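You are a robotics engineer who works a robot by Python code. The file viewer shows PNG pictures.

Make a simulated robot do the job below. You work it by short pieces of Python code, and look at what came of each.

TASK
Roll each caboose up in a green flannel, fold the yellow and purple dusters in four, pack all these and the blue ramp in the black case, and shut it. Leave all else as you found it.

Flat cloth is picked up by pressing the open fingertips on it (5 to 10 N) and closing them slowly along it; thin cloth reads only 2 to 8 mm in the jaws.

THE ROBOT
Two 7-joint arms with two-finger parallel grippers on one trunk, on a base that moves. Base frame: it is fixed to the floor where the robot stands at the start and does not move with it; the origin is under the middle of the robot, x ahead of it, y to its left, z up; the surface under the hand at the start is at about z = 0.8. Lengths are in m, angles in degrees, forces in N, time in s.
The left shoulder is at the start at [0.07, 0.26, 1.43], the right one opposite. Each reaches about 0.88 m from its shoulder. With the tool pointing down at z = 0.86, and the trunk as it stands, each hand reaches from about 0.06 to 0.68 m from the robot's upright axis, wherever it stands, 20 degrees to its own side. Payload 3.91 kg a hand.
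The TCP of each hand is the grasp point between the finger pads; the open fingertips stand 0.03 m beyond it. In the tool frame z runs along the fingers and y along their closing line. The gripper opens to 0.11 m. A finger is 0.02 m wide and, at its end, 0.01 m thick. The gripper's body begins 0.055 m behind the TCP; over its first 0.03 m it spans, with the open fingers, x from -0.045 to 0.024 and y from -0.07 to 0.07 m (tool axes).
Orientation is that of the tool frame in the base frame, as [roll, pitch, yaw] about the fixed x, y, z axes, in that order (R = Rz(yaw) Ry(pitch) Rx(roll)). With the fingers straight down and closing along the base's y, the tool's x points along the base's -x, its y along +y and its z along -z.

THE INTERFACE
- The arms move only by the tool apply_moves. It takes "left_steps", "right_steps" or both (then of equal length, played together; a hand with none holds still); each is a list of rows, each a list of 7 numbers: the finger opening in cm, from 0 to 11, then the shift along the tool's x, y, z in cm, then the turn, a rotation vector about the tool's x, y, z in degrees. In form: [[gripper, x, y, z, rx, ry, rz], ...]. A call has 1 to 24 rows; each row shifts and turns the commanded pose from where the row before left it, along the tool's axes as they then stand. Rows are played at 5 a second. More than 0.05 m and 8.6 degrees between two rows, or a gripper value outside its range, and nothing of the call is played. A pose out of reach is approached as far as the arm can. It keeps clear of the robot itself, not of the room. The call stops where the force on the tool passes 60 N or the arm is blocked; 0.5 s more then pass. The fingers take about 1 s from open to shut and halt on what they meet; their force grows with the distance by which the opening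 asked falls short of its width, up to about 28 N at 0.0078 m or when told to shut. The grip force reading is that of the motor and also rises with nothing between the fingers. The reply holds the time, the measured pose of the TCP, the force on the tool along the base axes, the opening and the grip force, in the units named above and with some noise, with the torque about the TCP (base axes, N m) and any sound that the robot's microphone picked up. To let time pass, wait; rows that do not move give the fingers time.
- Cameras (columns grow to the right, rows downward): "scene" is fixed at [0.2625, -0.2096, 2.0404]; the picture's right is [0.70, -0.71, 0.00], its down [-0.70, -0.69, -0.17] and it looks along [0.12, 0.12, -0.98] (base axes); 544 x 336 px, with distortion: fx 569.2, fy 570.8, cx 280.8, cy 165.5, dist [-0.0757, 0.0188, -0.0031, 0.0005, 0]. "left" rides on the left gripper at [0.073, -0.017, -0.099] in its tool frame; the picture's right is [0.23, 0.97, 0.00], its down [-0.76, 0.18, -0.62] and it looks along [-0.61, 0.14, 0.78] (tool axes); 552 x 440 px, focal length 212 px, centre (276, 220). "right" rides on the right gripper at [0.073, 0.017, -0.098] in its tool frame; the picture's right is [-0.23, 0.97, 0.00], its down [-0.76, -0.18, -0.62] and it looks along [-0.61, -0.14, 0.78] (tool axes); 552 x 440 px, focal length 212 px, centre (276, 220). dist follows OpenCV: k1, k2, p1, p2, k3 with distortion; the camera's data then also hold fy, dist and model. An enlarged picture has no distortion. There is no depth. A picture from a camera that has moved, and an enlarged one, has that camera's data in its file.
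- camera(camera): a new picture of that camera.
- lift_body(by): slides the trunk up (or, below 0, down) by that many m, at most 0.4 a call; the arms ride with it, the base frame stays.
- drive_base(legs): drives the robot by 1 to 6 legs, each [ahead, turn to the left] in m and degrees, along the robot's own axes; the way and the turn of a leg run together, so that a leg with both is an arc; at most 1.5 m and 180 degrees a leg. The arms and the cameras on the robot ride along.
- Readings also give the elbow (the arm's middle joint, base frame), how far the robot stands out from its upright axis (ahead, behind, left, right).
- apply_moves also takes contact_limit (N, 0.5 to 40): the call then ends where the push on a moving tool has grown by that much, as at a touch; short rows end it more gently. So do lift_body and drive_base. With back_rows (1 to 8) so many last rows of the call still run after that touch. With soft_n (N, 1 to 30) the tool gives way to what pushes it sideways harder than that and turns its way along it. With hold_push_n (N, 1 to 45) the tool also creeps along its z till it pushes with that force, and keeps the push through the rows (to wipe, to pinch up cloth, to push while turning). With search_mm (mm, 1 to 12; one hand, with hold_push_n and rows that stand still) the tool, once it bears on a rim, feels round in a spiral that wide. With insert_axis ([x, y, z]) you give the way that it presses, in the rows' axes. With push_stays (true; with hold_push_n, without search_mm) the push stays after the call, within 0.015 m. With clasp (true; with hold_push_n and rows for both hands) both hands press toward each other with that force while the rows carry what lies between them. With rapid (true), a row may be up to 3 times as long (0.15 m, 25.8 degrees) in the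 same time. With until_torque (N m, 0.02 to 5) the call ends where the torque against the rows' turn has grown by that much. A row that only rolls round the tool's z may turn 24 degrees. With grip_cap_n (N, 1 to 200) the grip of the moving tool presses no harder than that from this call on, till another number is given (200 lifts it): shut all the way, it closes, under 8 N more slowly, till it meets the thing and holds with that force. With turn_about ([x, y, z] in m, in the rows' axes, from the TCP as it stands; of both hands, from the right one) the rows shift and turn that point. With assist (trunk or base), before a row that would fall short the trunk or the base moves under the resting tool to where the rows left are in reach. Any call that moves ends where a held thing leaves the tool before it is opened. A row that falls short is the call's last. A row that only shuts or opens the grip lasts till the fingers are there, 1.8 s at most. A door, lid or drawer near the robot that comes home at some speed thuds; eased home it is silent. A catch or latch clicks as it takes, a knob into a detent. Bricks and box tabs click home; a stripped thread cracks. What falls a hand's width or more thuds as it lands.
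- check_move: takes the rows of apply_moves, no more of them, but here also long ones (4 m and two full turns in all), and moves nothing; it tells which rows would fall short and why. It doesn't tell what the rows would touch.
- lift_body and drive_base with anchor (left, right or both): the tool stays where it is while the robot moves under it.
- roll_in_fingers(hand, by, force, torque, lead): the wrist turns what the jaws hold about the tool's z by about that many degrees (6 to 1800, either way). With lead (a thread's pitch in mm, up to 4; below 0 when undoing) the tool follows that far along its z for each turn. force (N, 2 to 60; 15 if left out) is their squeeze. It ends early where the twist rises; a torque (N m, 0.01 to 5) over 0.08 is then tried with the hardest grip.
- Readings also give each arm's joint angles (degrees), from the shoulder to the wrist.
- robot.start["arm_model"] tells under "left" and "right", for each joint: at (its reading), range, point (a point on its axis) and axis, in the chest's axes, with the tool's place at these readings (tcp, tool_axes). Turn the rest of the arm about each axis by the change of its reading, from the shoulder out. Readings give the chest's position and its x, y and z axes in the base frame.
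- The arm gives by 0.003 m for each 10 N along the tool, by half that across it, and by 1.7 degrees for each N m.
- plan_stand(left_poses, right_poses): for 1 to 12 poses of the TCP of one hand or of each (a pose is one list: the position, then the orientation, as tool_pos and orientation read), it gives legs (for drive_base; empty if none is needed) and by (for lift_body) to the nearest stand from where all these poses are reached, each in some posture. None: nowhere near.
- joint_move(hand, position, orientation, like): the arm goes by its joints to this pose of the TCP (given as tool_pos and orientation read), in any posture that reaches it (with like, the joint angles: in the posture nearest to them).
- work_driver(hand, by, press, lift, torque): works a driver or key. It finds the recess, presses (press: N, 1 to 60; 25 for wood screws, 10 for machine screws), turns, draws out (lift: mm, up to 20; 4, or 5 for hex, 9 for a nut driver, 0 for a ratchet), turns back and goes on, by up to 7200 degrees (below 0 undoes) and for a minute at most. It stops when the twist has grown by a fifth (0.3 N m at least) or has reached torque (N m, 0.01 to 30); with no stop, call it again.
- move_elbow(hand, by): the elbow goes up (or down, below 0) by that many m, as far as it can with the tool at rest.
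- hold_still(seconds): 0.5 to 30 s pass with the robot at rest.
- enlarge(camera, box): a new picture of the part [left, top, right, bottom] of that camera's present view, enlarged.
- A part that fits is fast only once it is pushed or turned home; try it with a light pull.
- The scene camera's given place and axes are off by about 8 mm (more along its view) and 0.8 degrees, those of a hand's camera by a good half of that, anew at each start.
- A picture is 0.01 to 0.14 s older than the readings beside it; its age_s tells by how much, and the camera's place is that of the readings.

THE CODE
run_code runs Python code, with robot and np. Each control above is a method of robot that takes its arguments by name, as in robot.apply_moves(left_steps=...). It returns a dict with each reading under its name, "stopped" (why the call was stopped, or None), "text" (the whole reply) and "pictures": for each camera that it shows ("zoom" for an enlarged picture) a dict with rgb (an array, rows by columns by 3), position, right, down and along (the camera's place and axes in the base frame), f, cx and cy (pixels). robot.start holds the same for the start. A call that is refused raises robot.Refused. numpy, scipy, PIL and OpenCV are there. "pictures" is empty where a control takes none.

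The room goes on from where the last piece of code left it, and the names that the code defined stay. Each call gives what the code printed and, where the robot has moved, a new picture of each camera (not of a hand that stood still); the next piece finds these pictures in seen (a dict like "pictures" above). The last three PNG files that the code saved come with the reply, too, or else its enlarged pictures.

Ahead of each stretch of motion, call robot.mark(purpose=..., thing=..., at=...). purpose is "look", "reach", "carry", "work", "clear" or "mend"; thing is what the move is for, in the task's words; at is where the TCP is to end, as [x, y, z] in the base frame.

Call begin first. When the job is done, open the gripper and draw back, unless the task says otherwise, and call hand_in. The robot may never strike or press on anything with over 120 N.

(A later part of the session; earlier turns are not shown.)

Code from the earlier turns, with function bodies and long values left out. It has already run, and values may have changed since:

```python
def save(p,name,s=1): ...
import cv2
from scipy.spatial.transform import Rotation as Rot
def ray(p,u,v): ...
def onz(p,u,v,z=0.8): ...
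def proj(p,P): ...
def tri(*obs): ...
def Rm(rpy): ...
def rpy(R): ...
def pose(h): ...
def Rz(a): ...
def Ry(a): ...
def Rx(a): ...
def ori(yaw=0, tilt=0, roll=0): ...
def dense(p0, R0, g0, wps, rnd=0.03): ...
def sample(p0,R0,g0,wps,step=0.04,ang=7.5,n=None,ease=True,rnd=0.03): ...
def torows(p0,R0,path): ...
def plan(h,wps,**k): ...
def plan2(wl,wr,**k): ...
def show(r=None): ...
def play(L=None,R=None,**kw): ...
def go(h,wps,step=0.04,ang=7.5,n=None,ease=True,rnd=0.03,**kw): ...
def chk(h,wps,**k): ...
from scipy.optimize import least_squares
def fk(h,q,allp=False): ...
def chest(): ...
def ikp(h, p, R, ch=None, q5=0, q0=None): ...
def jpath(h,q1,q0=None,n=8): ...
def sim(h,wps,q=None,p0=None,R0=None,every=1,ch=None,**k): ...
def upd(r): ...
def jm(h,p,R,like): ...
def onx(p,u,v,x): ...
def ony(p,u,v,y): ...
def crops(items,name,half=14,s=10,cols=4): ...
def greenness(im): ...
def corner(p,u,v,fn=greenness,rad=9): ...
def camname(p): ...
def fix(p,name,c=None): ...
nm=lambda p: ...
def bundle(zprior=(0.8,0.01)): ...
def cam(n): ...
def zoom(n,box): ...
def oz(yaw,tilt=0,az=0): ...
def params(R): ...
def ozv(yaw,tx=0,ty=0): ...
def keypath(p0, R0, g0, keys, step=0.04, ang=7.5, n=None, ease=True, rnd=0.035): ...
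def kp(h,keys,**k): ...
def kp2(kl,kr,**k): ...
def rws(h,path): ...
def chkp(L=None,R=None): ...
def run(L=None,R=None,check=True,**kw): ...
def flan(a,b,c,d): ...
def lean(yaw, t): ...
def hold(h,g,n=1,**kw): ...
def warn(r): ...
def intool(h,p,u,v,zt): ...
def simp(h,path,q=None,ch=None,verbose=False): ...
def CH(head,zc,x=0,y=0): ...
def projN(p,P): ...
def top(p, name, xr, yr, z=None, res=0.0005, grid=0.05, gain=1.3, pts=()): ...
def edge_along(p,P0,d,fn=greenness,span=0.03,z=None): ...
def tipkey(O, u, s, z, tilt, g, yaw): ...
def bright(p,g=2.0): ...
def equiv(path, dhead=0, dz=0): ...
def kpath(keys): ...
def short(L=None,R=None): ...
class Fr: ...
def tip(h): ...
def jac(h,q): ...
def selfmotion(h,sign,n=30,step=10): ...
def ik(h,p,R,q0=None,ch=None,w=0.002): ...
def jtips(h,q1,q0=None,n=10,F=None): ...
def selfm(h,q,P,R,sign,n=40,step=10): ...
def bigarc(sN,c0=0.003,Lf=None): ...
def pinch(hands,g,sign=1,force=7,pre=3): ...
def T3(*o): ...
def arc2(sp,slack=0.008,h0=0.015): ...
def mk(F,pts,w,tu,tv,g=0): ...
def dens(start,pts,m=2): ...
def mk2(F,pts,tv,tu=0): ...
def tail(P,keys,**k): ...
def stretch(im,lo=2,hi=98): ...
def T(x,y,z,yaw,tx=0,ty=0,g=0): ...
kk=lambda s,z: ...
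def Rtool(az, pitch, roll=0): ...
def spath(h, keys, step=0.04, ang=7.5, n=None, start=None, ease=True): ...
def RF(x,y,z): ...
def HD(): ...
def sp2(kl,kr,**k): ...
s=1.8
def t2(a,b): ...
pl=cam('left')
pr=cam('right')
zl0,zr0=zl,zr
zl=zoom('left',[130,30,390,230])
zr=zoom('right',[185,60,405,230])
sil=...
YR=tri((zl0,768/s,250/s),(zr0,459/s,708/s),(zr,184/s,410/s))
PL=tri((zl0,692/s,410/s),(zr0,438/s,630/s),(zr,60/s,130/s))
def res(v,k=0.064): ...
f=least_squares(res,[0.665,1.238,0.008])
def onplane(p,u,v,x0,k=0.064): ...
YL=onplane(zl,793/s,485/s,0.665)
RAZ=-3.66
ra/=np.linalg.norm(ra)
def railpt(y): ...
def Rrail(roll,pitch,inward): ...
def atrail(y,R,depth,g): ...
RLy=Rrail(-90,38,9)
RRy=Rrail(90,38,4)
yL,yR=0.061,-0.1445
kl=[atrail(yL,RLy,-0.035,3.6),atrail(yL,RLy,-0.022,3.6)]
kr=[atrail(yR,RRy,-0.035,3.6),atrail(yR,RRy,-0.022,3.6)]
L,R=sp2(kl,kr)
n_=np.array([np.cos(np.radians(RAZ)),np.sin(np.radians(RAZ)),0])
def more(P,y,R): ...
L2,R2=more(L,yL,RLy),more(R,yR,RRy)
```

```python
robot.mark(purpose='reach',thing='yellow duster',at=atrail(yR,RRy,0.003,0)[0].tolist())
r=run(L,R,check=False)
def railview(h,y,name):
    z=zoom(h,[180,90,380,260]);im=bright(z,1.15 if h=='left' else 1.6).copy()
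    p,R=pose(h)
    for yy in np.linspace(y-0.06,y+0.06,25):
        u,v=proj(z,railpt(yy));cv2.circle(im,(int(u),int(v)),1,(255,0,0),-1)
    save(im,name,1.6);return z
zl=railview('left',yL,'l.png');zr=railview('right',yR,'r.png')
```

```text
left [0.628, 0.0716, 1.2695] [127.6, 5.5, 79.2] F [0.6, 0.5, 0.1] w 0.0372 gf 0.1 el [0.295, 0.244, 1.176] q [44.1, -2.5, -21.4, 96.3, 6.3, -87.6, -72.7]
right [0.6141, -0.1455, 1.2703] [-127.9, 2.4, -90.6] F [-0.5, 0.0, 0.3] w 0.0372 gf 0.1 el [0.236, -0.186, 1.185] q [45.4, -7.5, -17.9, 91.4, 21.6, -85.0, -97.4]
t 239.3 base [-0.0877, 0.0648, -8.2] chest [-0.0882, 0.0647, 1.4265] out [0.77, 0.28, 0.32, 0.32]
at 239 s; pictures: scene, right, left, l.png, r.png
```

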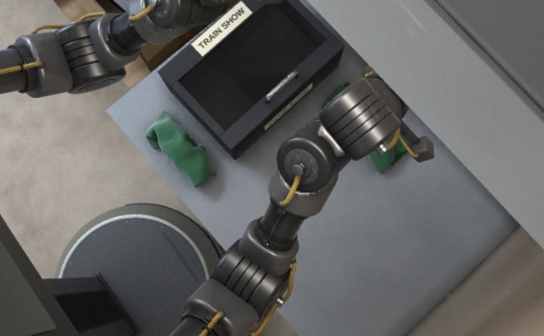

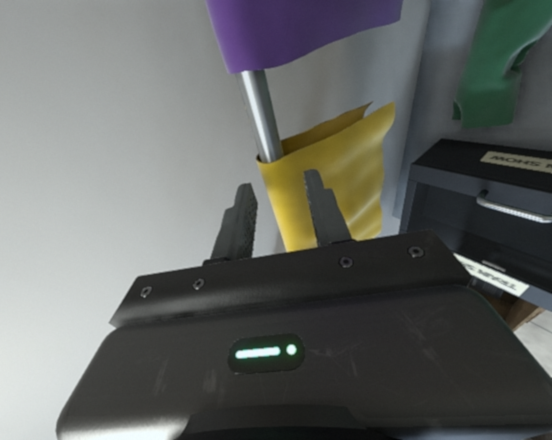

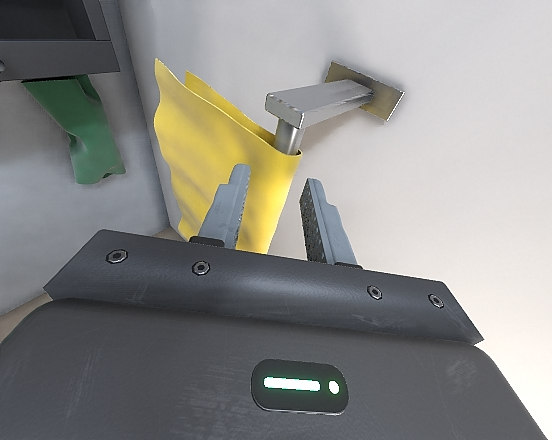

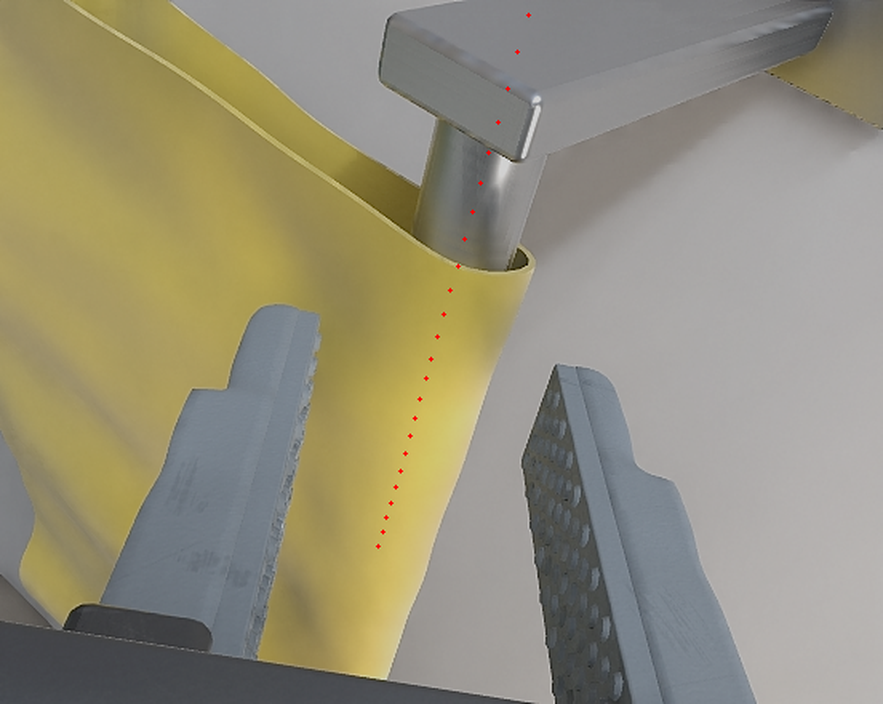

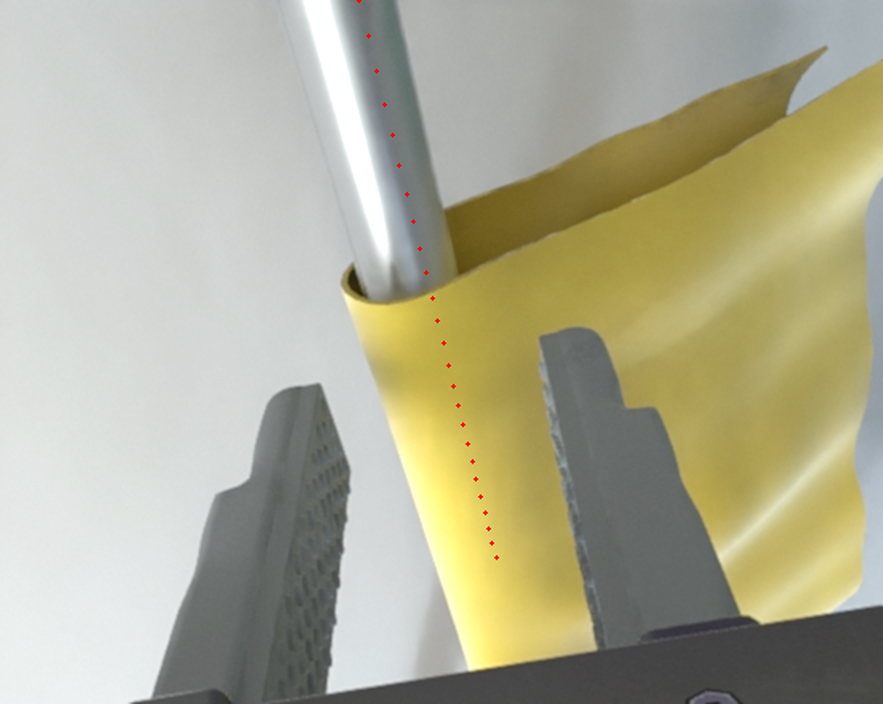

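```python
silL=[(p,u/1.8,w/1.8,sg) for p,u,w,sg in sil[8:12]]+[(zl,u/1.6,w/1.6,sg) for u,w,sg in((437,120,-1),(414,228,-1),(546,155,1),(519,245,1))]
silR=[(p,u/1.8,w/1.8,sg) for p,u,w,sg in sil[12:]]+[(zr,u/1.6,w/1.6,sg) for u,w,sg in((279,2,1),(358,275,1),(397,2,-1),(457,268,-1))]
def fitrail(S):
    def res(v,k=0.064):
        x0,z0,r_=v;a=np.array([k,1,0]);a/=np.linalg.norm(a);o_=[]
        for p,u,w,sg in S:
            o,d=ray(p,u,w);n=np.cross(d,a);n/=np.linalg.norm(n);n*=np.sign(n[2]+0.001*n[0])
            o_.append((o-np.array([x0,0,z0]))@n-sg*r_)
        return np.array(o_)
    f=least_squares(res,[0.665,1.238,0.008]);print(f.x,(f.fun*1000).round(1));return f.x
for S in(silL,silR):
    S2=[(p,u,w,-sg) for p,u,w,sg in S]
    fitrail(S);fitrail(S2)
```

```text
[0.6628 1.2386 0.0086] [-0.2  0.5 -0.3  0.  -0.3  0.  -0.1  0.3]
[ 0.6628  1.2386 -0.0086] [-0.2  0.5 -0.3  0.  -0.3  0.  -0.1  0.3]
[0.666  1.2405 0.0088] [-0.5  0.6 -0.  -0.  -0.2  0.2  0.2 -0.1]
[ 0.666   1.2405 -0.0088] [-0.5  0.6 -0.  -0.  -0.2  0.2  0.2 -0.1]
at 239 s; pictures: none, as the robot has not moved
```

```python
RP={'left':(0.663,1.2388),'right':(0.6655,1.240)}
def atr(h,y,R,depth,g): x0,z0=RP[h];return (np.array([x0+0.064*y,y,z0])+(depth-0.03)*R[:,2],R,g)
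L=[atr('left',yL,RLy,d,3.6) for d in(-0.014,-0.004,0.0025)];R=[atr('right',yR,RRy,d,3.6) for d in(-0.014,-0.004,0.0025)]
r=run(L,R,check=False)
robot.mark(purpose='work',thing='yellow duster',at=R[-1][0].tolist())
r=play(L=[[2.6,0,0,0,0,0,0],[0,0,0,0,0,0,0],[0,0,0,0,0,0,0]],R=[[2.6,0,0,0,0,0,0],[0,0,0,0,0,0,0],[0,0,0,0,0,0,0]],grip_cap_n=10);show(r)
zl=railview('left',yL,'l.png');zr=railview('right',yR,'r.png')
```

```text
left [0.6459, 0.0663, 1.2555] [127.5, 5.5, 79.2] F [0.7, 0.9, 0.2] w 0.0372 gf 0.0 el [0.296, 0.24, 1.178] q [44.6, -3.2, -20.7, 91.4, 5.7, -83.2, -72.9]
right [0.6343, -0.1446, 1.2562] [-127.8, 2.4, -90.5] F [-0.4, 0.2, 0.7] w 0.0372 gf 0.1 el [0.238, -0.175, 1.189] q [45.9, -9.5, -15.1, 85.8, 19.6, -80.0, -98.1]
t 240.4 base [-0.0877, 0.0648, -8.2] chest [-0.0882, 0.0645, 1.4265] out [0.79, 0.28, 0.32, 0.33]
left [0.6463, 0.0665, 1.2571] [127.4, 5.4, 79.2] F [4.0, 0.4, 2.8] w 0.0204 gf 7.9 el [0.297, 0.24, 1.179] q [44.7, -3.1, -20.8, 91.4, 5.7, -83.3, -72.8]
right [0.6335, -0.1449, 1.2565] [-127.9, 2.3, -90.5] F [-1.5, 0.4, 1.4] w 0.0211 gf 8.0 el [0.238, -0.176, 1.189] q [45.8, -9.3, -15.2, 86.0, 19.5, -80.3, -98.1]
t 242.7 base [-0.0877, 0.0648, -8.2] chest [-0.0881, 0.0645, 1.4265] out [0.78, 0.28, 0.32, 0.32]
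at 243 s; pictures: scene, right, left, l.png, r.png
```

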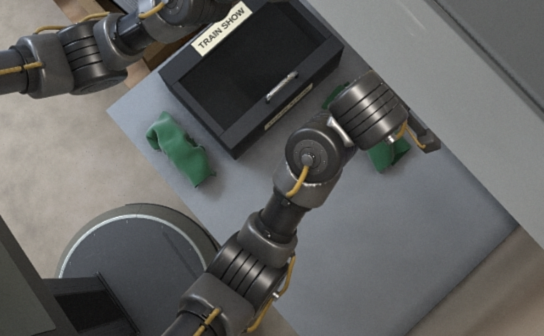

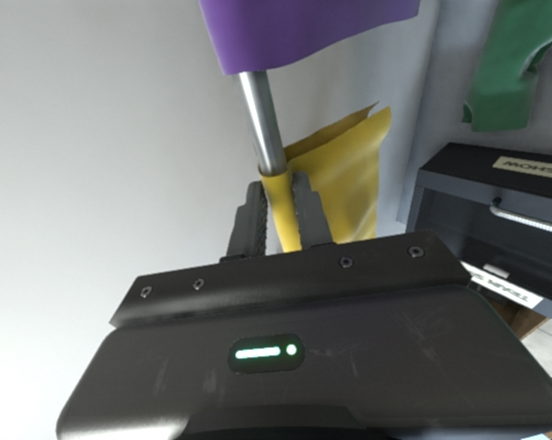

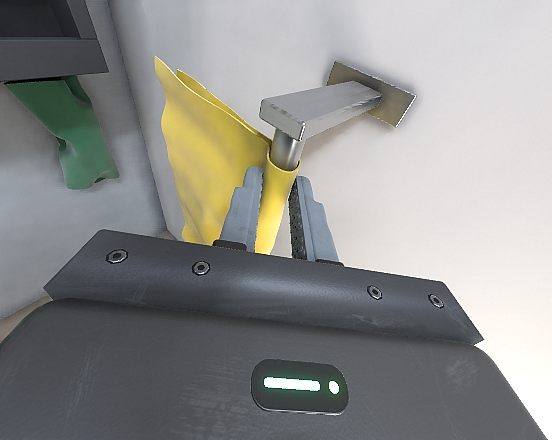

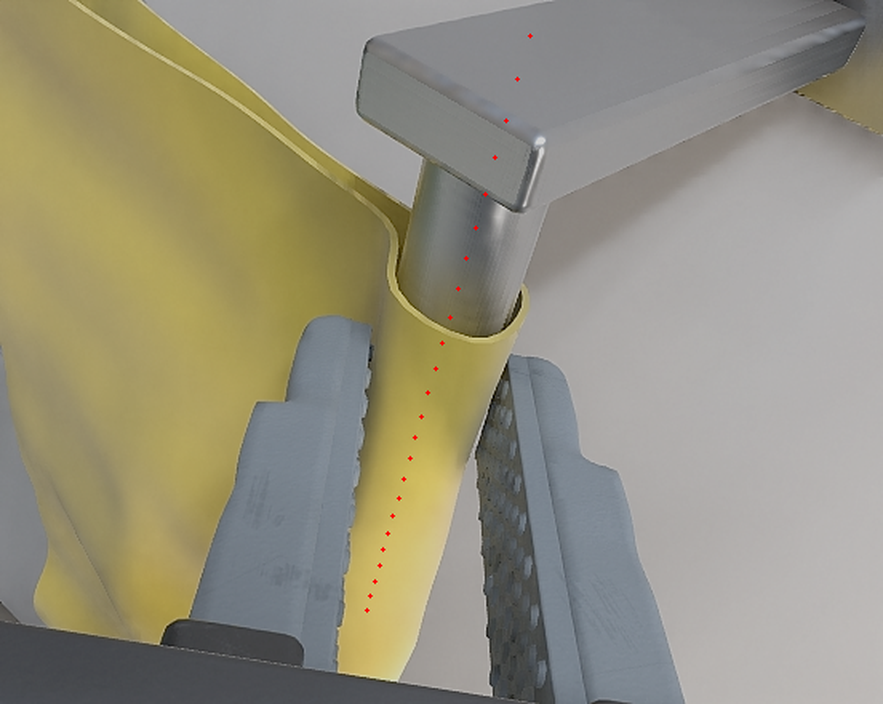

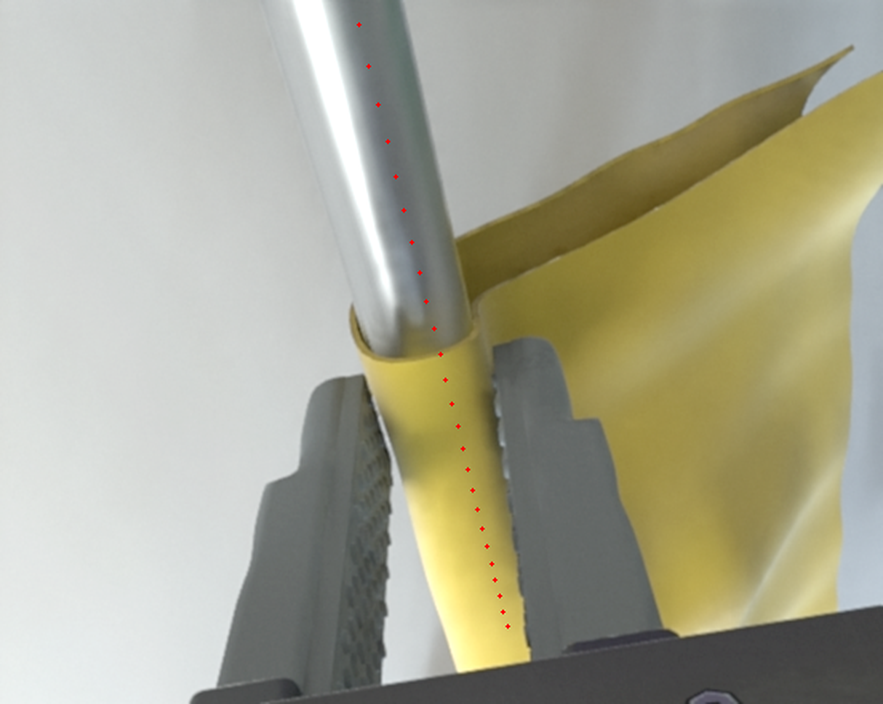

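```python
rows=[[0,0,0,-0.15,0,0,0]]*3+[[0,0,0,-0.11,0,0,0]]*9+[[0,0,0,0,0,0,0]]
r=play(L=rows,R=rows);show(r)
zl=railview('left',yL,'l.png');zr=railview('right',yR,'r.png')
```

```text
left [0.6337, 0.0694, 1.2661] [127.5, 5.3, 79.5] F [0.1, 0.3, 3.2] w 0.0046 gf 10.1 el [0.297, 0.244, 1.178] q [44.6, -2.4, -21.8, 94.5, 5.9, -86.2, -71.9]
right [0.6217, -0.1455, 1.2667] [-127.8, 2.5, -90.5] F [-1.6, 0.0, 1.7] w 0.0029 gf 11.8 el [0.237, -0.181, 1.187] q [45.6, -8.4, -16.4, 89.2, 20.1, -83.1, -97.4]
t 245.9 base [-0.0877, 0.0648, -8.2] chest [-0.0894, 0.0645, 1.4265] out [0.76, 0.28, 0.32, 0.32]
at 246 s; pictures: scene, right, left, l.png, r.png
```

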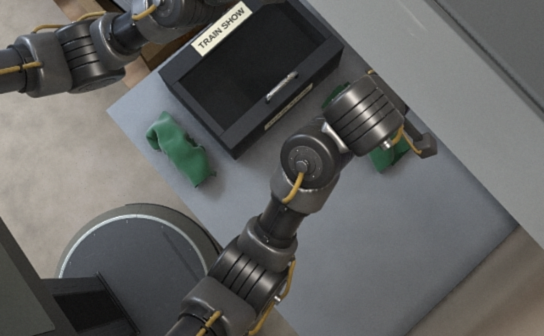

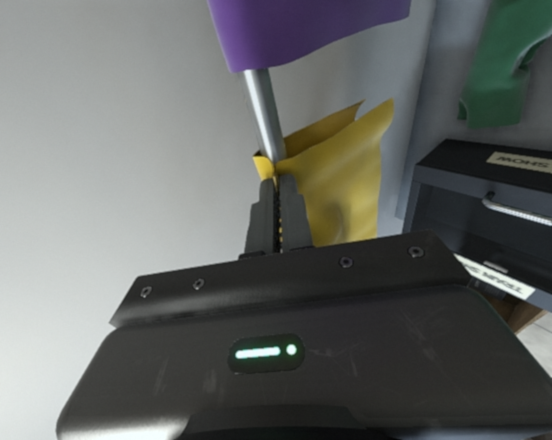

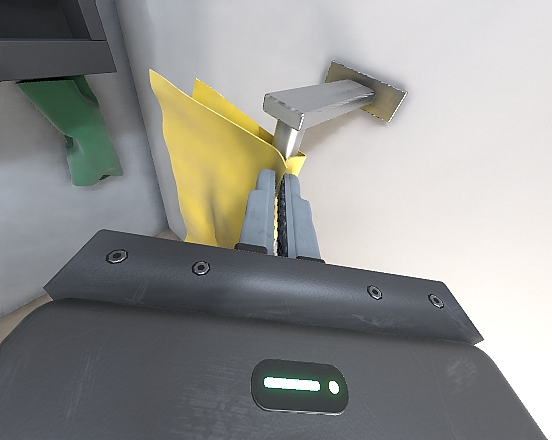

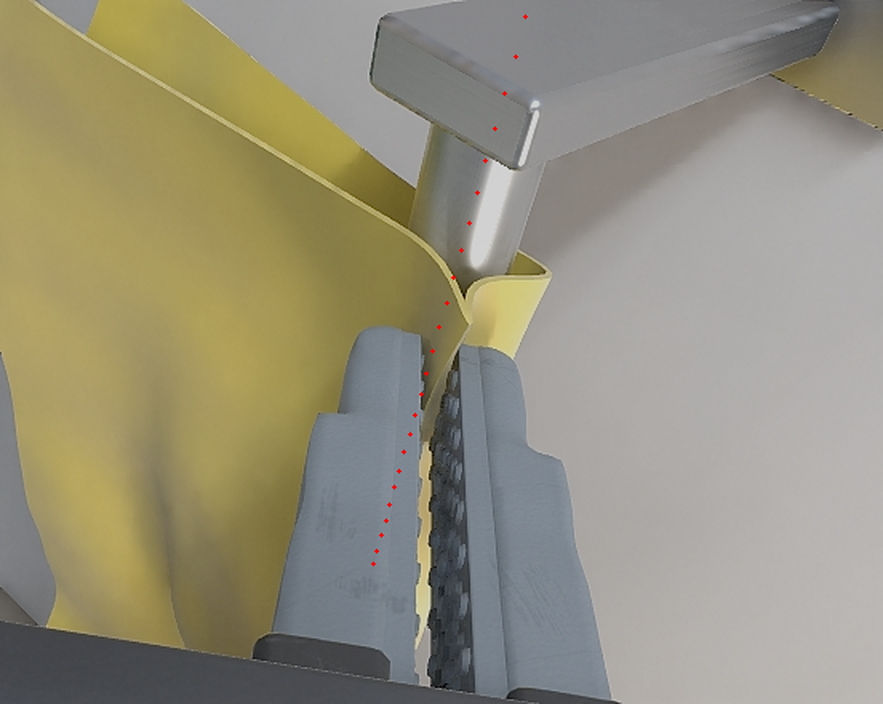

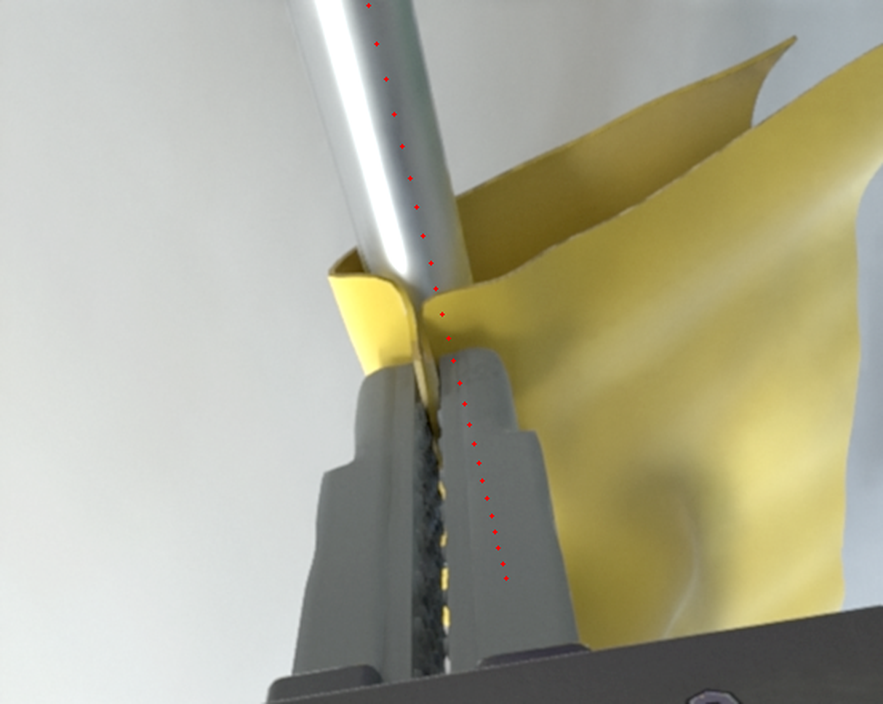

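```python
print('lamp bracket',onplane(pr,33,280,0.765),onplane(pl,477,287,0.765))
pL,RL_=pose('left');pR,RR_=pose('right')
def both(dp,pitch,inL=9,inR=4):
    A=Rrail(-90,pitch,inL);B=Rrail(90,pitch,inR)
    return (tip('left')+dp-0.03*A[:,2],A,0),(tip('right')+dp-0.03*B[:,2],B,0)
ks=[both(-0.03*n_+[0,0,0.04],35),both(-0.075*n_+[0,0,0.085],27,11,6),both(-0.135*n_+[0,0,0.085],24,14,9)]
L,R=sp2([k[0] for k in ks],[k[1] for k in ks],step=0.02)
simp('left',L);simp('right',R);chkp(L,R)
print([round(np.linalg.norm((a[0]+0.03*a[1][:,2])-(b[0]+0.03*b[1][:,2])),4) for a,b in zip(L,R)])
```

```text
lamp bracket [0.7687 0.0577 1.8042] [ 0.7472 -0.2775  1.8019]
left 11 rows; err 0.0 elbow [0.29 0.25 1.16] [0.3  0.31 1.18] j5pt y 0.14 j5 5.0 7.0 j6 -99.0 end q [ 42.   8. -34. 129.   5. -99. -59.]
right 11 rows; err 0.0 elbow [ 0.2  -0.24  1.15] [ 0.24 -0.18  1.19] j5pt y -0.16 j5 21.0 23.0 j6 -96.0 end q [ 39.   3. -27. 126.  23. -96. -89.]
check: every row is in reach
[np.float64(0.2085), np.float64(0.2085), np.float64(0.2086), np.float64(0.2085), np.float64(0.2084), np.float64(0.2085), np.float64(0.2086), np.float64(0.2085), np.float64(0.2085), np.float64(0.2086), np.float64(0.2086)]
at 246 s; pictures: scene
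```

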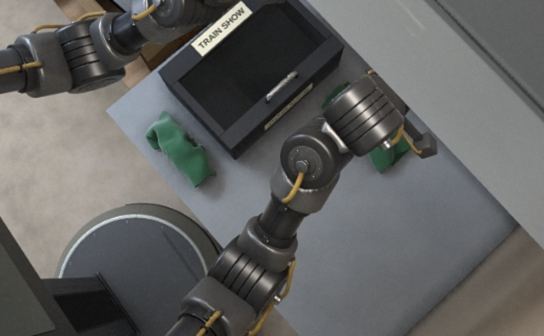

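```python
robot.mark(purpose='carry',thing='yellow duster',at=R[-1][0].tolist())
r=run(L,R,check=False,grip_cap_n=200)
pl=cam('left');pr=cam('right')
save(np.rot90(bright(pl,1.2),1),'l.png',1.6);save(np.rot90(bright(pr,1.4),-1),'r.png',1.6)
```

```text
left [0.4971, 0.0824, 1.3438] [113.6, 5.9, 73.0] F [0.5, 0.9, 0.5] w 0.0024 gf 27.6 el [0.289, 0.307, 1.161] q [41.5, 7.7, -33.9, 128.9, 7.5, -98.5, -61.9]
right [0.4844, -0.1399, 1.344] [-114.1, 3.9, -85.4] F [0.0, 0.3, 0.4] w 0.0026 gf 27.3 el [0.202, -0.251, 1.152] q [39.7, 4.0, -29.0, 126.3, 26.3, -96.3, -90.3]
t 249.2 base [-0.0877, 0.0648, -8.2] chest [-0.0882, 0.0645, 1.4261] out [0.63, 0.28, 0.37, 0.34]
at 250 s; pictures: scene, right, left, l.png, r.png
```

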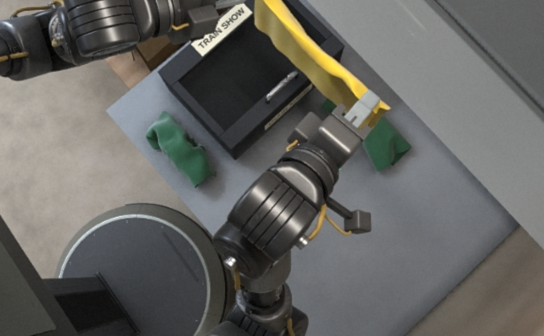

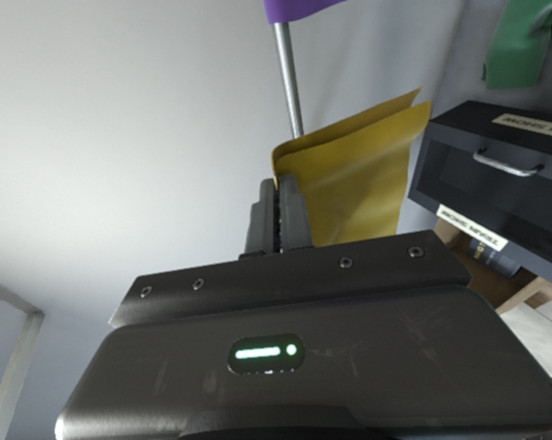

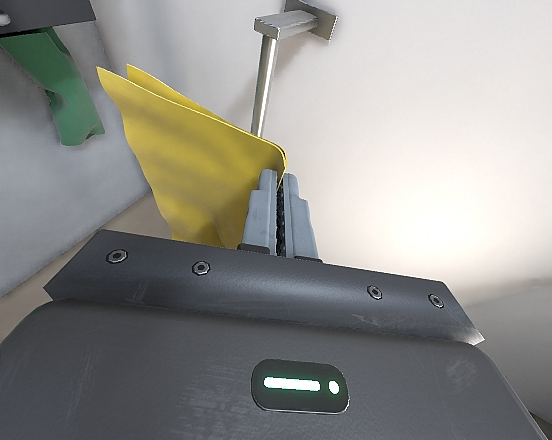

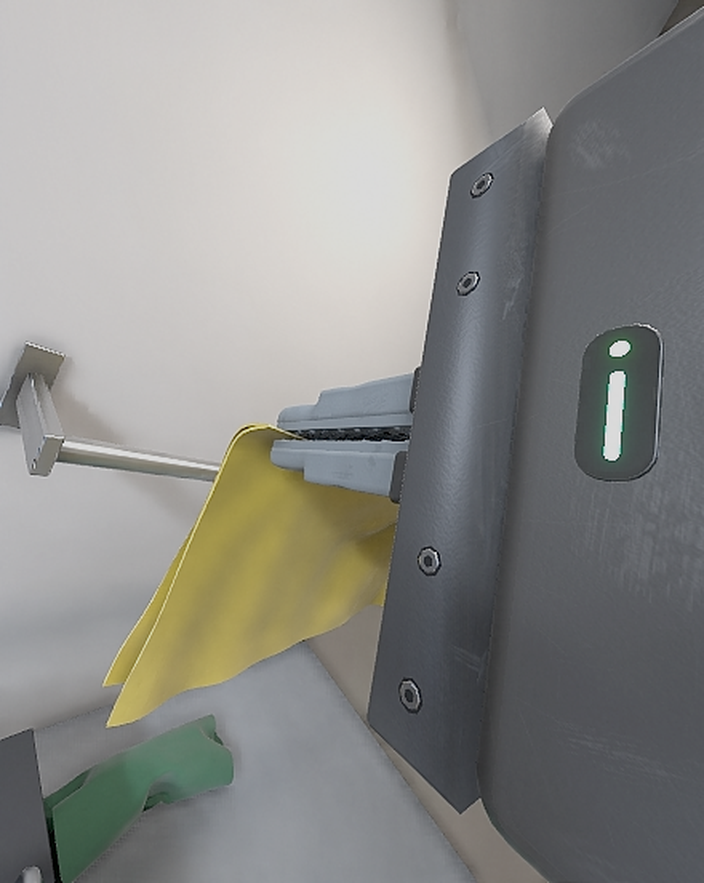

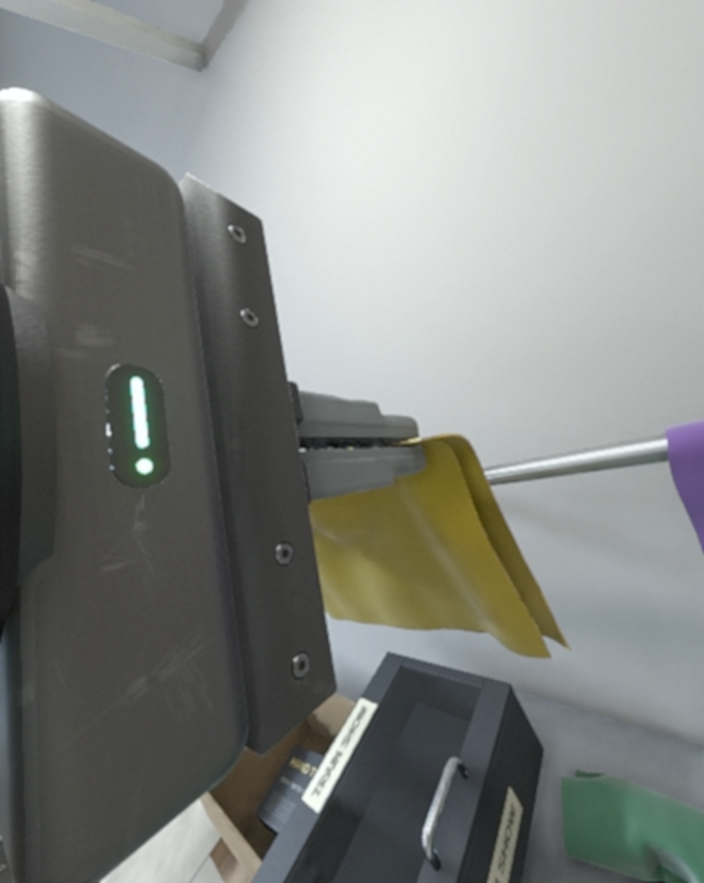

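```python
def azv(a):return np.array([np.cos(np.radians(a)),np.sin(np.radians(a)),0.0])
def FP(F,s,w,z,tu,tv,g,dyaw):
    k=F.key(s,w,z,tu,tv,g,dyaw=dyaw);return (k[0],ozv(*k[1:4]),g)
def chkq(L,R):
    a={}
    for h_,P in(('left',L),('right',R)):
        if P is not None:
            if len(P)>24:P=[P[int(round(i))] for i in np.linspace(0,len(P)-1,24)]
            a[h_+'_steps']=rws(h_,P)
    return robot.check_move(**a)['text']
h=HD();d=0.2225
print(np.linalg.norm(tip('left')-tip('right')))
def layplan(C,naz,tl,tr,hw=0.111,lv=(0,0)):
    F=Fr(np.array([C[0],C[1],0.]),azv(naz))
    pts=[(0.115,0.99),(0.09,0.935),(0.03,0.88),(-0.035,0.828),(-0.06,0.811)]
    kl=[FP(F,s,hw,z,tl[0]+(tl[1]-tl[0])*i/4,lv[0],0,-90) for i,(s,z) in enumerate(pts)]
    kr=[FP(F,s,-hw,z,tr[0]+(tr[1]-tr[0])*i/4,lv[1],0,90) for i,(s,z) in enumerate(pts)]
    return F,kl,kr
for sk,tl,tr,lv in((-45,(35,30),(15,10),(0,10)),(45,(15,10),(35,30),(-10,0)),(-40,(35,30),(15,15),(0,20)),(40,(15,15),(35,30),(-20,0))):
    F,kl,kr=layplan(RF(0.45,0,0),h+sk,tl,tr,lv=lv)
    L,R=sp2(kl,kr);print('--- skew',sk)
    simp('left',L);simp('right',R);print(chkq(L,R))
```

```text
0.21036411882936926
--- skew -45
left 18 rows; err 0.0001 elbow [0.1  0.19 1.06] [0.28 0.36 1.15] j5pt y 0.1 j5 -58.0 9.0 j6 -96.0 end q [  7.  11. -18.  83. -40. -50. -76.]
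right 18 rows; err 0.0 elbow [-0.01 -0.33  1.05] [ 0.19 -0.25  1.15] j5pt y -0.18 j5 13.0 27.0 j6 -111.0 end q [  7.  10. -68.  96.  27. -83.  -5.]
left hand would fall short: row 5, 6, 7, 8, 9, 10, 11, 12, 13, 14, 15, 16 (row 5: the arm would meet the robot's body; short by 0.018 m and 3.0 degrees; another posture of the arm reaches the last pose; with assist the robot looks for a place from which the rows are in reach)
right hand would fall short: row 6, 7, 8, 9, 10 (row 6: the arm would meet the robot's body; short by 0.034 m and 7.0 degrees; another posture of the arm reaches the last pose; with assist the robot looks for a place from which the rows are in reach)
--- skew 45
left 18 rows; err 0.0 elbow [0.08 0.32 1.05] [0.28 0.38 1.15] j5pt y 0.13 j5 5.0 19.0 j6 -111.0 end q [  7.  11. -67.  97.  19. -83.   3.]
right 18 rows; err 0.0003 elbow [ 0.01 -0.28  1.06] [ 0.19 -0.09  1.14] j5pt y -0.25 j5 -64.0 53.0 j6 -95.0 end q [  7.  11. -19.  83. -40. -50. -74.]
left hand would fall short: row 6, 7, 8, 9, 10 (row 6: the arm would meet the robot's body; short by 0.034 m and 6.0 degrees; another posture of the arm reaches the last pose; with assist the robot looks for a place from which the rows are in reach)
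right hand would fall short: row 5, 6, 7, 8, 9, 10, 11, 12, 13, 14, 15, 16, 17 (row 5: the arm would meet the robot's body; short by 0.024 m and 3.0 degrees; another posture of the arm reaches the last pose; with assist the robot looks for a place from which the rows are in reach)
--- skew -40
left 18 rows; err 0.0001 elbow [0.07 0.2  1.05] [0.28 0.35 1.15] j5pt y 0.12 j5 -48.0 8.0 j6 -96.0 end q [  3.   9. -16.  87. -35. -53. -78.]
right 18 rows; err 0.0 elbow [-0.1  -0.32  1.05] [ 0.19 -0.21  1.15] j5pt y -0.18 j5 20.0 44.0 j6 -102.0 end q [ -9.   5. -54.  99.  44. -62. -43.]
left hand would fall short: row 6, 7, 8, 9, 10, 11, 12, 13, 14, 15, 16, 17 (row 6: the arm would meet the robot's body; short by 0.034 m and 5.0 degrees; another posture of the arm reaches the last pose; with assist the robot looks for a place from which the rows are in reach)
--- skew 40
left 18 rows; err 0.0 elbow [0.01 0.32 1.05] [0.28 0.37 1.15] j5pt y 0.13 j5 8.0 43.0 j6 -103.0 end q [ -5.   9. -60.  99.  43. -64. -35.]
right 18 rows; err 0.0002 elbow [-0.01 -0.28  1.06] [ 0.19 -0.11  1.14] j5pt y -0.24 j5 -57.0 34.0 j6 -95.0 end q [  4.  12. -20.  87. -35. -52. -73.]
right hand would fall short: row 5, 6, 7, 8, 9, 10, 11, 12, 13, 14, 15, 16, 17 (row 5: the arm would meet the robot's body; short by 0.024 m and 3.0 degrees; another posture of the arm reaches the last pose; with assist the robot looks for a place from which the rows are in reach)
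at 252 s; pictures: scene
```

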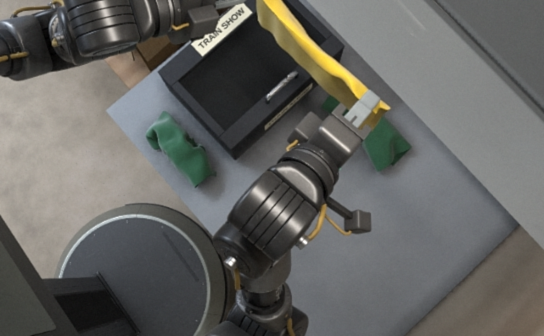

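```python
def shoulder(h_,ch=None):
    c,C=chest() if ch is None else ch;return c+C@np.array([0.07,0.26 if h_=='left' else -0.26,0])
def natp(h_,P,yaw,tau,out,g,ch=None):
    # fingertip at P, tilted by tau in the arm's plane and by out toward the arm's own side
    v=(np.array(P)-shoulder(h_,ch))[:2];v/=np.linalg.norm(v);o=np.array([-v[1],v[0]])*(1 if h_=='left' else -1)
    t=tau*v+out*o;R=ozv(yaw,*t);return (np.array(P)-0.03*R[:,2],R,g)
def layplan(C,naz,tl,tr,hw=0.103,out=(0,0),pts=None,ch=None):
    F=Fr(np.array([C[0],C[1],0.]),azv(naz))
    pts=pts or [(0.115,0.98),(0.09,0.935),(0.03,0.88),(-0.035,0.828),(-0.06,0.811)];m=len(pts)-1
    kl=[natp('left',F.P(s,hw,z),naz-90,tl[0]+(tl[1]-tl[0])*i/m,out[0],0,ch) for i,(s,z) in enumerate(pts)]
    kr=[natp('right',F.P(s,-hw,z),naz+90,tr[0]+(tr[1]-tr[0])*i/m,out[1],0,ch) for i,(s,z) in enumerate(pts)]
    return F,kl,kr
for sk,tl,tr,o in((-45,(35,30),(25,10),(0,0)),(-45,(35,30),(25,10),(5,5)),(-35,(35,30),(25,15),(3,3)),(-55,(35,30),(25,10),(5,5))):
    F,kl,kr=layplan(RF(0.46,0,0),h+sk,tl,tr,out=o)
    L,R=sp2(kl,kr);print('--- skew',sk,o)
    simp('left',L);simp('right',R);print(chkq(L,R))
    # crosswise pinch
    G=Fr(F.O,azv(h+sk+90))
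    pl_=[FP(G,0,0.056,z,0,0,2.6,-90) for z in(0.86,0.803)];pr_=[FP(G,0,-0.056,z,0,0,2.6,90) for z in(0.86,0.803)]
    L2=L[::2]+spath(None,pl_,start=L[-1],n=8);R2=R[::2]+spath(None,pr_,start=R[-1],n=8)
    print('   pinch:',chkq(L2,R2))
```

```text
--- skew -45 (0, 0)
left 18 rows; err 0.0 elbow [0.09 0.24 1.06] [0.28 0.36 1.15] j5pt y 0.1 j5 -14.0 7.0 j6 -96.0 end q [  5.  12. -34.  88.  -7. -57. -91.]
right 18 rows; err 0.0 elbow [-0.06 -0.33  1.05] [ 0.19 -0.16  1.15] j5pt y -0.18 j5 19.0 36.0 j6 -101.0 end q [ -4.  -3. -42.  94.  36. -81. -40.]
every row is in reach
   pinch: every row is in reach
--- skew -45 (5, 5)
left 18 rows; err 0.0 elbow [0.13 0.26 1.07] [0.28 0.39 1.16] j5pt y 0.09 j5 -11.0 6.0 j6 -97.0 end q [ 13.  17. -52.  88.   1. -59. -81.]
right 18 rows; err 0.0 elbow [-0.03 -0.34  1.05] [ 0.19 -0.21  1.15] j5pt y -0.18 j5 15.0 29.0 j6 -101.0 end q [  1.   4. -55.  94.  29. -82. -19.]
every row is in reach
   pinch: every row is in reach
--- skew -35 (3, 3)
left 17 rows; err 0.0 elbow [0.08 0.26 1.06] [0.28 0.38 1.15] j5pt y 0.11 j5 -9.0 7.0 j6 -97.0 end q [  5.  15. -42.  91.   2. -58. -82.]
right 17 rows; err 0.0 elbow [-0.07 -0.32  1.05] [ 0.19 -0.18  1.15] j5pt y -0.17 j5 22.0 32.0 j6 -99.0 end q [ -7.   1. -42.  97.  32. -75. -46.]
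every row is in reach
   pinch: every row is in reach
--- skew -55 (5, 5)
left 18 rows; err 0.0 elbow [0.15 0.25 1.08] [0.29 0.38 1.16] j5pt y 0.08 j5 -15.0 6.0 j6 -97.0 end q [ 17.  17. -54.  84.  -3. -59. -85.]
right 18 rows; err 0.0 elbow [-0.03 -0.35  1.05] [ 0.19 -0.21  1.15] j5pt y -0.18 j5 8.0 24.0 j6 -105.0 end q [  3.   4. -56.  93.  23. -82.  -1.]
right hand would fall short: row 6, 7, 8, 9, 10, 11 (row 6: the arm would meet the robot's body; short by 0.036 m and 7.0 degrees; another posture of the arm reaches the last pose; with assist the robot looks for a place from which the rows are in reach)
   pinch: right hand would fall short: row 4, 5, 6, 7, 8, 9, 10, 11, 12 (row 4: the arm would meet the robot's body; short by 0.071 m and 14.0 degrees; another posture of the arm reaches the last pose; with assist the robot looks for a place from which the rows are in reach)
at 252 s; pictures: scene
```

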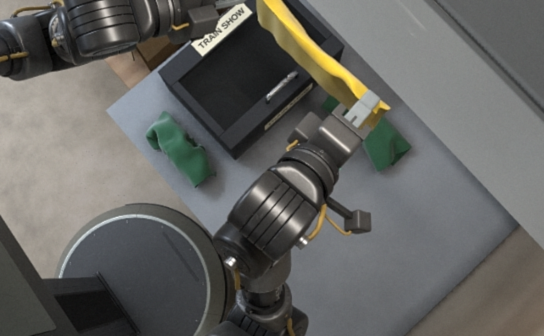

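```python
robot.mark(purpose='carry',thing='yellow duster',at=[0.42,-0.19,0.84])
r=upd(robot.drive_base(legs=[[0.095,-20]]));show(r)
h=HD();C1=np.array([0.42,-0.19,0])
F,kl,kr=layplan(C1,h-42,(35,35),(25,12),out=(3,3))
L,R=sp2(kl,kr);simp('left',L);simp('right',R);print(chkq(L,R))
print([round(float(np.linalg.norm((a[0]+0.03*a[1][:,2])-(b[0]+0.03*b[1][:,2]))),3) for a,b in zip(L,R)])
G=Fr(F.O,azv(h+48))
for hw in(0.056,0.045,0.03):
    pl_=[FP(G,0,hw,z,0,0,2.6,-90) for z in(0.86,0.803)];pr_=[FP(G,0,-hw,z,0,0,2.6,90) for z in(0.86,0.803)]
    print(hw,chkq(L[::2]+spath(None,pl_,start=L[-1],n=8),R[::2]+spath(None,pr_,start=R[-1],n=8)))
```

```text
left [0.5547, -0.151, 1.3438] [113.6, 5.9, 52.8] F [0.6, 0.6, -0.5] w 0.0024 gf 28.5 el [0.438, 0.132, 1.161] q [41.5, 7.8, -33.9, 128.9, 7.4, -98.5, -61.7]
right [0.4658, -0.3546, 1.344] [-114.0, 3.7, -105.8] F [-0.4, 0.1, 0.5] w 0.0026 gf 27.7 el [0.161, -0.364, 1.153] q [39.8, 4.3, -29.5, 126.3, 25.9, -96.2, -89.5]
t 253.9 base [0.0012, 0.0322, -28.8] chest [-0.0004, 0.0354, 1.426] out [0.63, 0.28, 0.37, 0.35]
left 17 rows; err 0.0 elbow [0.29 0.11 1.06] [0.43 0.27 1.15] j5pt y -0.1 j5 -11.0 7.0 j6 -96.0 end q [  8.  16. -45.  87.   5. -52. -87.]
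right 17 rows; err 0.0 elbow [-0.05 -0.41  1.05] [ 0.15 -0.21  1.15] j5pt y -0.31 j5 19.0 33.0 j6 -100.0 end q [ -2.  -1. -45.  93.  33. -79. -36.]
every row is in reach
[0.2, 0.187, 0.182, 0.181, 0.184, 0.188, 0.193, 0.198, 0.202, 0.206, 0.206, 0.206, 0.206, 0.206, 0.206, 0.206, 0.206]
0.056 every row is in reach
0.045 every row is in reach
0.03 left hand would fall short: row 14, 15, 16, 17 (row 14: the arm would meet the other arm; short by 0.012 m and 14.0 degrees; another posture of the arm reaches the last pose; with assist the robot looks for a place from which the rows are in reach)
right hand would fall short: row 17 (row 17: the arm would meet the other arm; short by 0.023 m and 0.0 degrees; another posture of the arm reaches the last pose; with assist the robot looks for a place from which the rows are in reach)
at 256 s; pictures: scene, right, left
```

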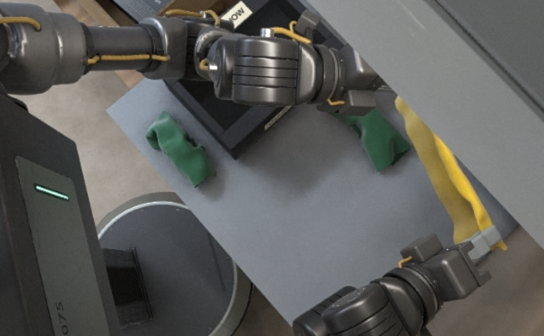

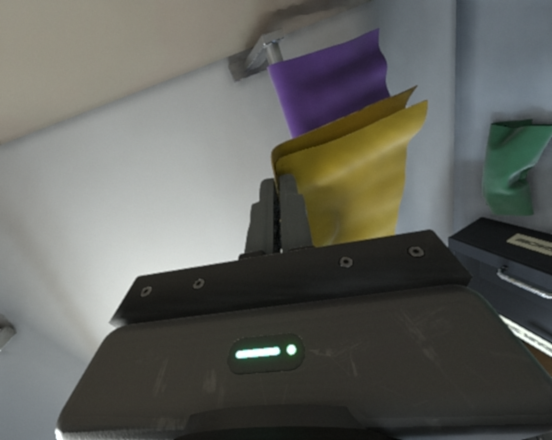

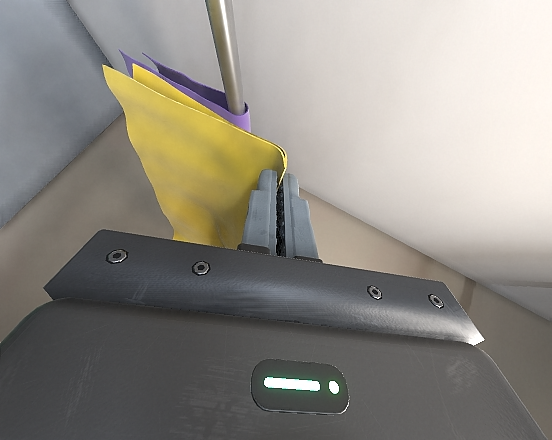

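```python
from scipy.interpolate import PchipInterpolator
def duo(keys,hw,dyaws=(-90,90),step=0.04,ang=7.5,g=0,n=None,start=None,ch=None):
    # keys: (x,y,z of the fingertips' middle, naz, tauL, tauR, outL, outR); starts from the present poses
    st=start or (pose('left'),pose('right'))
    tl=st[0][0]+0.03*st[0][1][:,2];tr=st[1][0]+0.03*st[1][1][:,2]
    c=(tl+tr)/2;naz=np.degrees(np.arctan2(*(tl-tr)[1::-1]))-90;naz+=360*round((keys[0][3]-naz)/360)
    k0=[*c,naz,0,0,0,0]
    for i,(h_,t_) in enumerate((('left',tl),('right',tr))):
        v=(t_-shoulder(h_,ch))[:2];v/=np.linalg.norm(v);o=np.array([-v[1],v[0]])*(1 if i==0 else -1)
        tt=np.array(params(st[i][1])[1:]);k0[4+i]=tt@v;k0[6+i]=tt@o
    Kk=np.array([k0]+[list(k) for k in keys],float)
    def at(v):
        F=Fr(np.array([v[0],v[1],0.]),azv(v[3]))
        return natp('left',F.P(0,hw,v[2]),v[3]+dyaws[0],v[4],v[6],g,ch),natp('right',F.P(0,-hw,v[2]),v[3]+dyaws[1],v[5],v[7],g,ch)
    def dist(a,b):return max(max(np.linalg.norm(a[i][0]-b[i][0])/step,np.degrees(Rot.from_matrix(a[i][1].T@b[i][1]).magnitude())/ang) for i in(0,1))
    c_=np.r_[0,np.cumsum([dist(at(a),at(b))+1e-3 for a,b in zip(Kk[:-1],Kk[1:])])];f=PchipInterpolator(c_,Kk)
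    tt=np.linspace(0,c_[-1],120);A=[at(v) for v in f(tt)];cc=np.r_[0,np.cumsum([dist(a,b) for a,b in zip(A[:-1],A[1:])])]
    n=n or int(np.ceil(cc[-1]+1));w=np.ones(n);w[0]=.55;w[-1]=.45
    ts=np.interp(np.cumsum(w)/w.sum()*cc[-1],cc,tt);a0=at(Kk[0]);out=([],[])
    for t in ts:
        a=at(f(t));b=max(0,1-t/c_[1])
        for i in(0,1):
            dp=st[i][0]-a0[i][0];dr=Rot.from_matrix(a0[i][1].T@st[i][1]).as_rotvec()
            out[i].append((a[i][0]+b*dp,a[i][1]@Rot.from_rotvec(b*dr).as_matrix(),g))
    return out
def spacing(L,R):return [round(float(np.linalg.norm((a[0]+0.03*a[1][:,2])-(b[0]+0.03*b[1][:,2]))),3) for a,b in zip(L,R)]
nz=h-42;F=Fr(C1,azv(nz))
def kF(F,s,z,*t):return (*F.P(s,0,z),F.az,*t)
keys=[(0.53,-0.265,1.14,h-10,55,52,5,-2),kF(F,0.112,0.985,40,30,3,0),kF(F,0.09,0.935,37,24,3,1),kF(F,0.03,0.88,35,18,3,2),kF(F,-0.035,0.828,35,14,3,3),kF(F,-0.06,0.812,35,12,3,3)]
L,R=duo(keys,0.103);simp('left',L);simp('right',R,verbose=True);print(chkq(L,R));print(spacing(L,R))
```

```text
left 18 rows; err 0.0 elbow [0.32 0.13 1.07] [0.43 0.27 1.15] j5pt y -0.08 j5 -14.0 7.0 j6 -96.0 end q [ 12.  19. -52.  87.   4. -52. -79.]
1 [ 0.465 -0.354  1.323] [ 37.   4. -29. 126.  27. -95. -90.] 0.0 el [ 0.15 -0.35  1.14] j5pt [ 0.27 -0.3   1.33]
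2 [ 0.461 -0.352  1.285] [ 32.   2. -28. 125.  29. -92. -91.] 0.0 el [ 0.13 -0.33  1.12] j5pt [ 0.27 -0.29  1.3 ]
3 [ 0.457 -0.35   1.247] [ 27.   0. -26. 124.  31. -89. -93.] 0.0 el [ 0.11 -0.31  1.1 ] j5pt [ 0.26 -0.29  1.28]
4 [ 0.451 -0.347  1.21 ] [ 22.  -3. -24. 123.  33. -87. -94.] 0.0 el [ 0.1  -0.28  1.09] j5pt [ 0.26 -0.28  1.26]
5 [ 0.445 -0.343  1.172] [ 18.  -5. -22. 121.  35. -86. -95.] 0.0 el [ 0.09 -0.26  1.08] j5pt [ 0.26 -0.27  1.24]
6 [ 0.435 -0.339  1.137] [ 15.  -6. -22. 120.  37. -85. -92.] 0.0 el [ 0.07 -0.24  1.07] j5pt [ 0.25 -0.26  1.22]
7 [ 0.417 -0.336  1.113] [ 13.  -2. -25. 120.  40. -86. -84.] 0.0 el [ 0.05 -0.26  1.07] j5pt [ 0.24 -0.26  1.2 ]
8 [ 0.398 -0.333  1.092] [ 12.   2. -29. 121.  42. -88. -75.] 0.0 el [ 0.03 -0.28  1.06] j5pt [ 0.23 -0.26  1.19]
9 [ 0.378 -0.33   1.071] [ 11.   6. -32. 121.  44. -89. -66.] 0.0 el [ 0.01 -0.29  1.06] j5pt [ 0.21 -0.26  1.17]
10 [ 0.359 -0.328  1.046] [ 10.   9. -35. 121.  45. -91. -58.] 0.0 el [-0.   -0.3   1.06] j5pt [ 0.2  -0.26  1.16]
11 [ 0.346 -0.326  1.011] [  8.   9. -35. 117.  46. -91. -57.] 0.0 el [-0.01 -0.3   1.06] j5pt [ 0.2  -0.26  1.14]
12 [ 0.343 -0.314  0.976] [  6.   6. -34. 112.  46. -89. -58.] 0.0 el [-0.01 -0.28  1.05] j5pt [ 0.21 -0.25  1.12]
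13 [ 0.337 -0.293  0.945] [  5.   4. -36. 108.  46. -88. -58.] 0.0 el [-0.02 -0.26  1.05] j5pt [ 0.21 -0.23  1.1 ]
14 [ 0.328 -0.265  0.921] [  3.   3. -38. 105.  46. -86. -56.] 0.0 el [-0.02 -0.25  1.05] j5pt [ 0.21 -0.21  1.08]
15 [ 0.319 -0.238  0.897] [  2.   1. -40. 101.  47. -84. -55.] 0.0 el [-0.03 -0.23  1.05] j5pt [ 0.2  -0.18  1.07]
16 [ 0.31  -0.21   0.872] [ -1.  -1. -41.  98.  46. -80. -54.] 0.0 el [-0.03 -0.21  1.05] j5pt [ 0.2  -0.16  1.05]
17 [ 0.301 -0.181  0.85 ] [ -3.  -4. -42.  94.  46. -78. -53.] 0.0 el [-0.04 -0.19  1.05] j5pt [ 0.19 -0.13  1.04]
18 [ 0.297 -0.167  0.841] [ -3.  -5. -43.  92.  46. -77. -52.] 0.0 el [-0.04 -0.18  1.05] j5pt [ 0.19 -0.12  1.03]
right 18 rows; err 0.0 elbow [-0.04 -0.35  1.05] [ 0.15 -0.18  1.14] j5pt y -0.3 j5 27.0 47.0 j6 -95.0 end q [ -3.  -5. -43.  92.  46. -77. -52.]
every row is in reach
[0.21, 0.209, 0.208, 0.207, 0.206, 0.206, 0.206, 0.206, 0.206, 0.206, 0.206, 0.206, 0.206, 0.206, 0.206, 0.206, 0.206, 0.206]
at 257 s; pictures: scene
```

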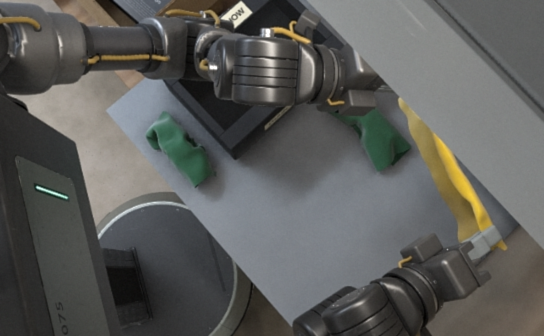

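```python
keys=[(0.53,-0.265,1.14,h-10,55,52,5,-1),kF(F,0.112,0.975,40,29,3,2)]
L,R=duo(keys,0.103)
robot.mark(purpose='carry',thing='yellow duster',at=FP(F,-0.06,-0.103,0.812,0,0,0,90)[0].tolist())
r=run(L,R)
pl=cam('left');pr=cam('right')
save(np.rot90(bright(pl,1.2),1),'l.png',1.3);save(np.rot90(bright(pr,1.4),-1),'r.png',1.3)
```

```text
left 11 rows; err 0.0 elbow [0.36 0.13 1.09] [0.43 0.18 1.15] j5pt y -0.08 j5 -13.0 7.0 j6 -96.0 end q [ 28.   3. -40.  84. -13. -66. -75.]
right 11 rows; err 0.0 elbow [-0.01 -0.35  1.06] [ 0.15 -0.26  1.14] j5pt y -0.3 j5 27.0 50.0 j6 -94.0 end q [ 10.  12. -41. 115.  50. -90. -54.]
check: every row is in reach
left [0.5411, -0.246, 0.9977] [141.9, -13.7, 24.1] F [0.4, 0.9, 0.4] w 0.0024 gf 27.9 el [0.356, 0.135, 1.101] q [27.5, 2.6, -39.4, 84.6, -13.1, -65.8, -76.3]
right [0.3458, -0.3246, 1.001] [-161.5, 22.9, -156.7] F [0.0, 0.0, 0.3] w 0.0026 gf 27.8 el [-0.011, -0.317, 1.061] q [10.2, 11.4, -41.0, 115.1, 50.7, -90.2, -55.4]
t 259.3 base [0.0011, 0.0323, -28.8] chest [-0.0005, 0.0359, 1.4264] out [0.64, 0.28, 0.33, 0.39]
at 260 s; pictures: scene, right, left, l.png, r.png
```

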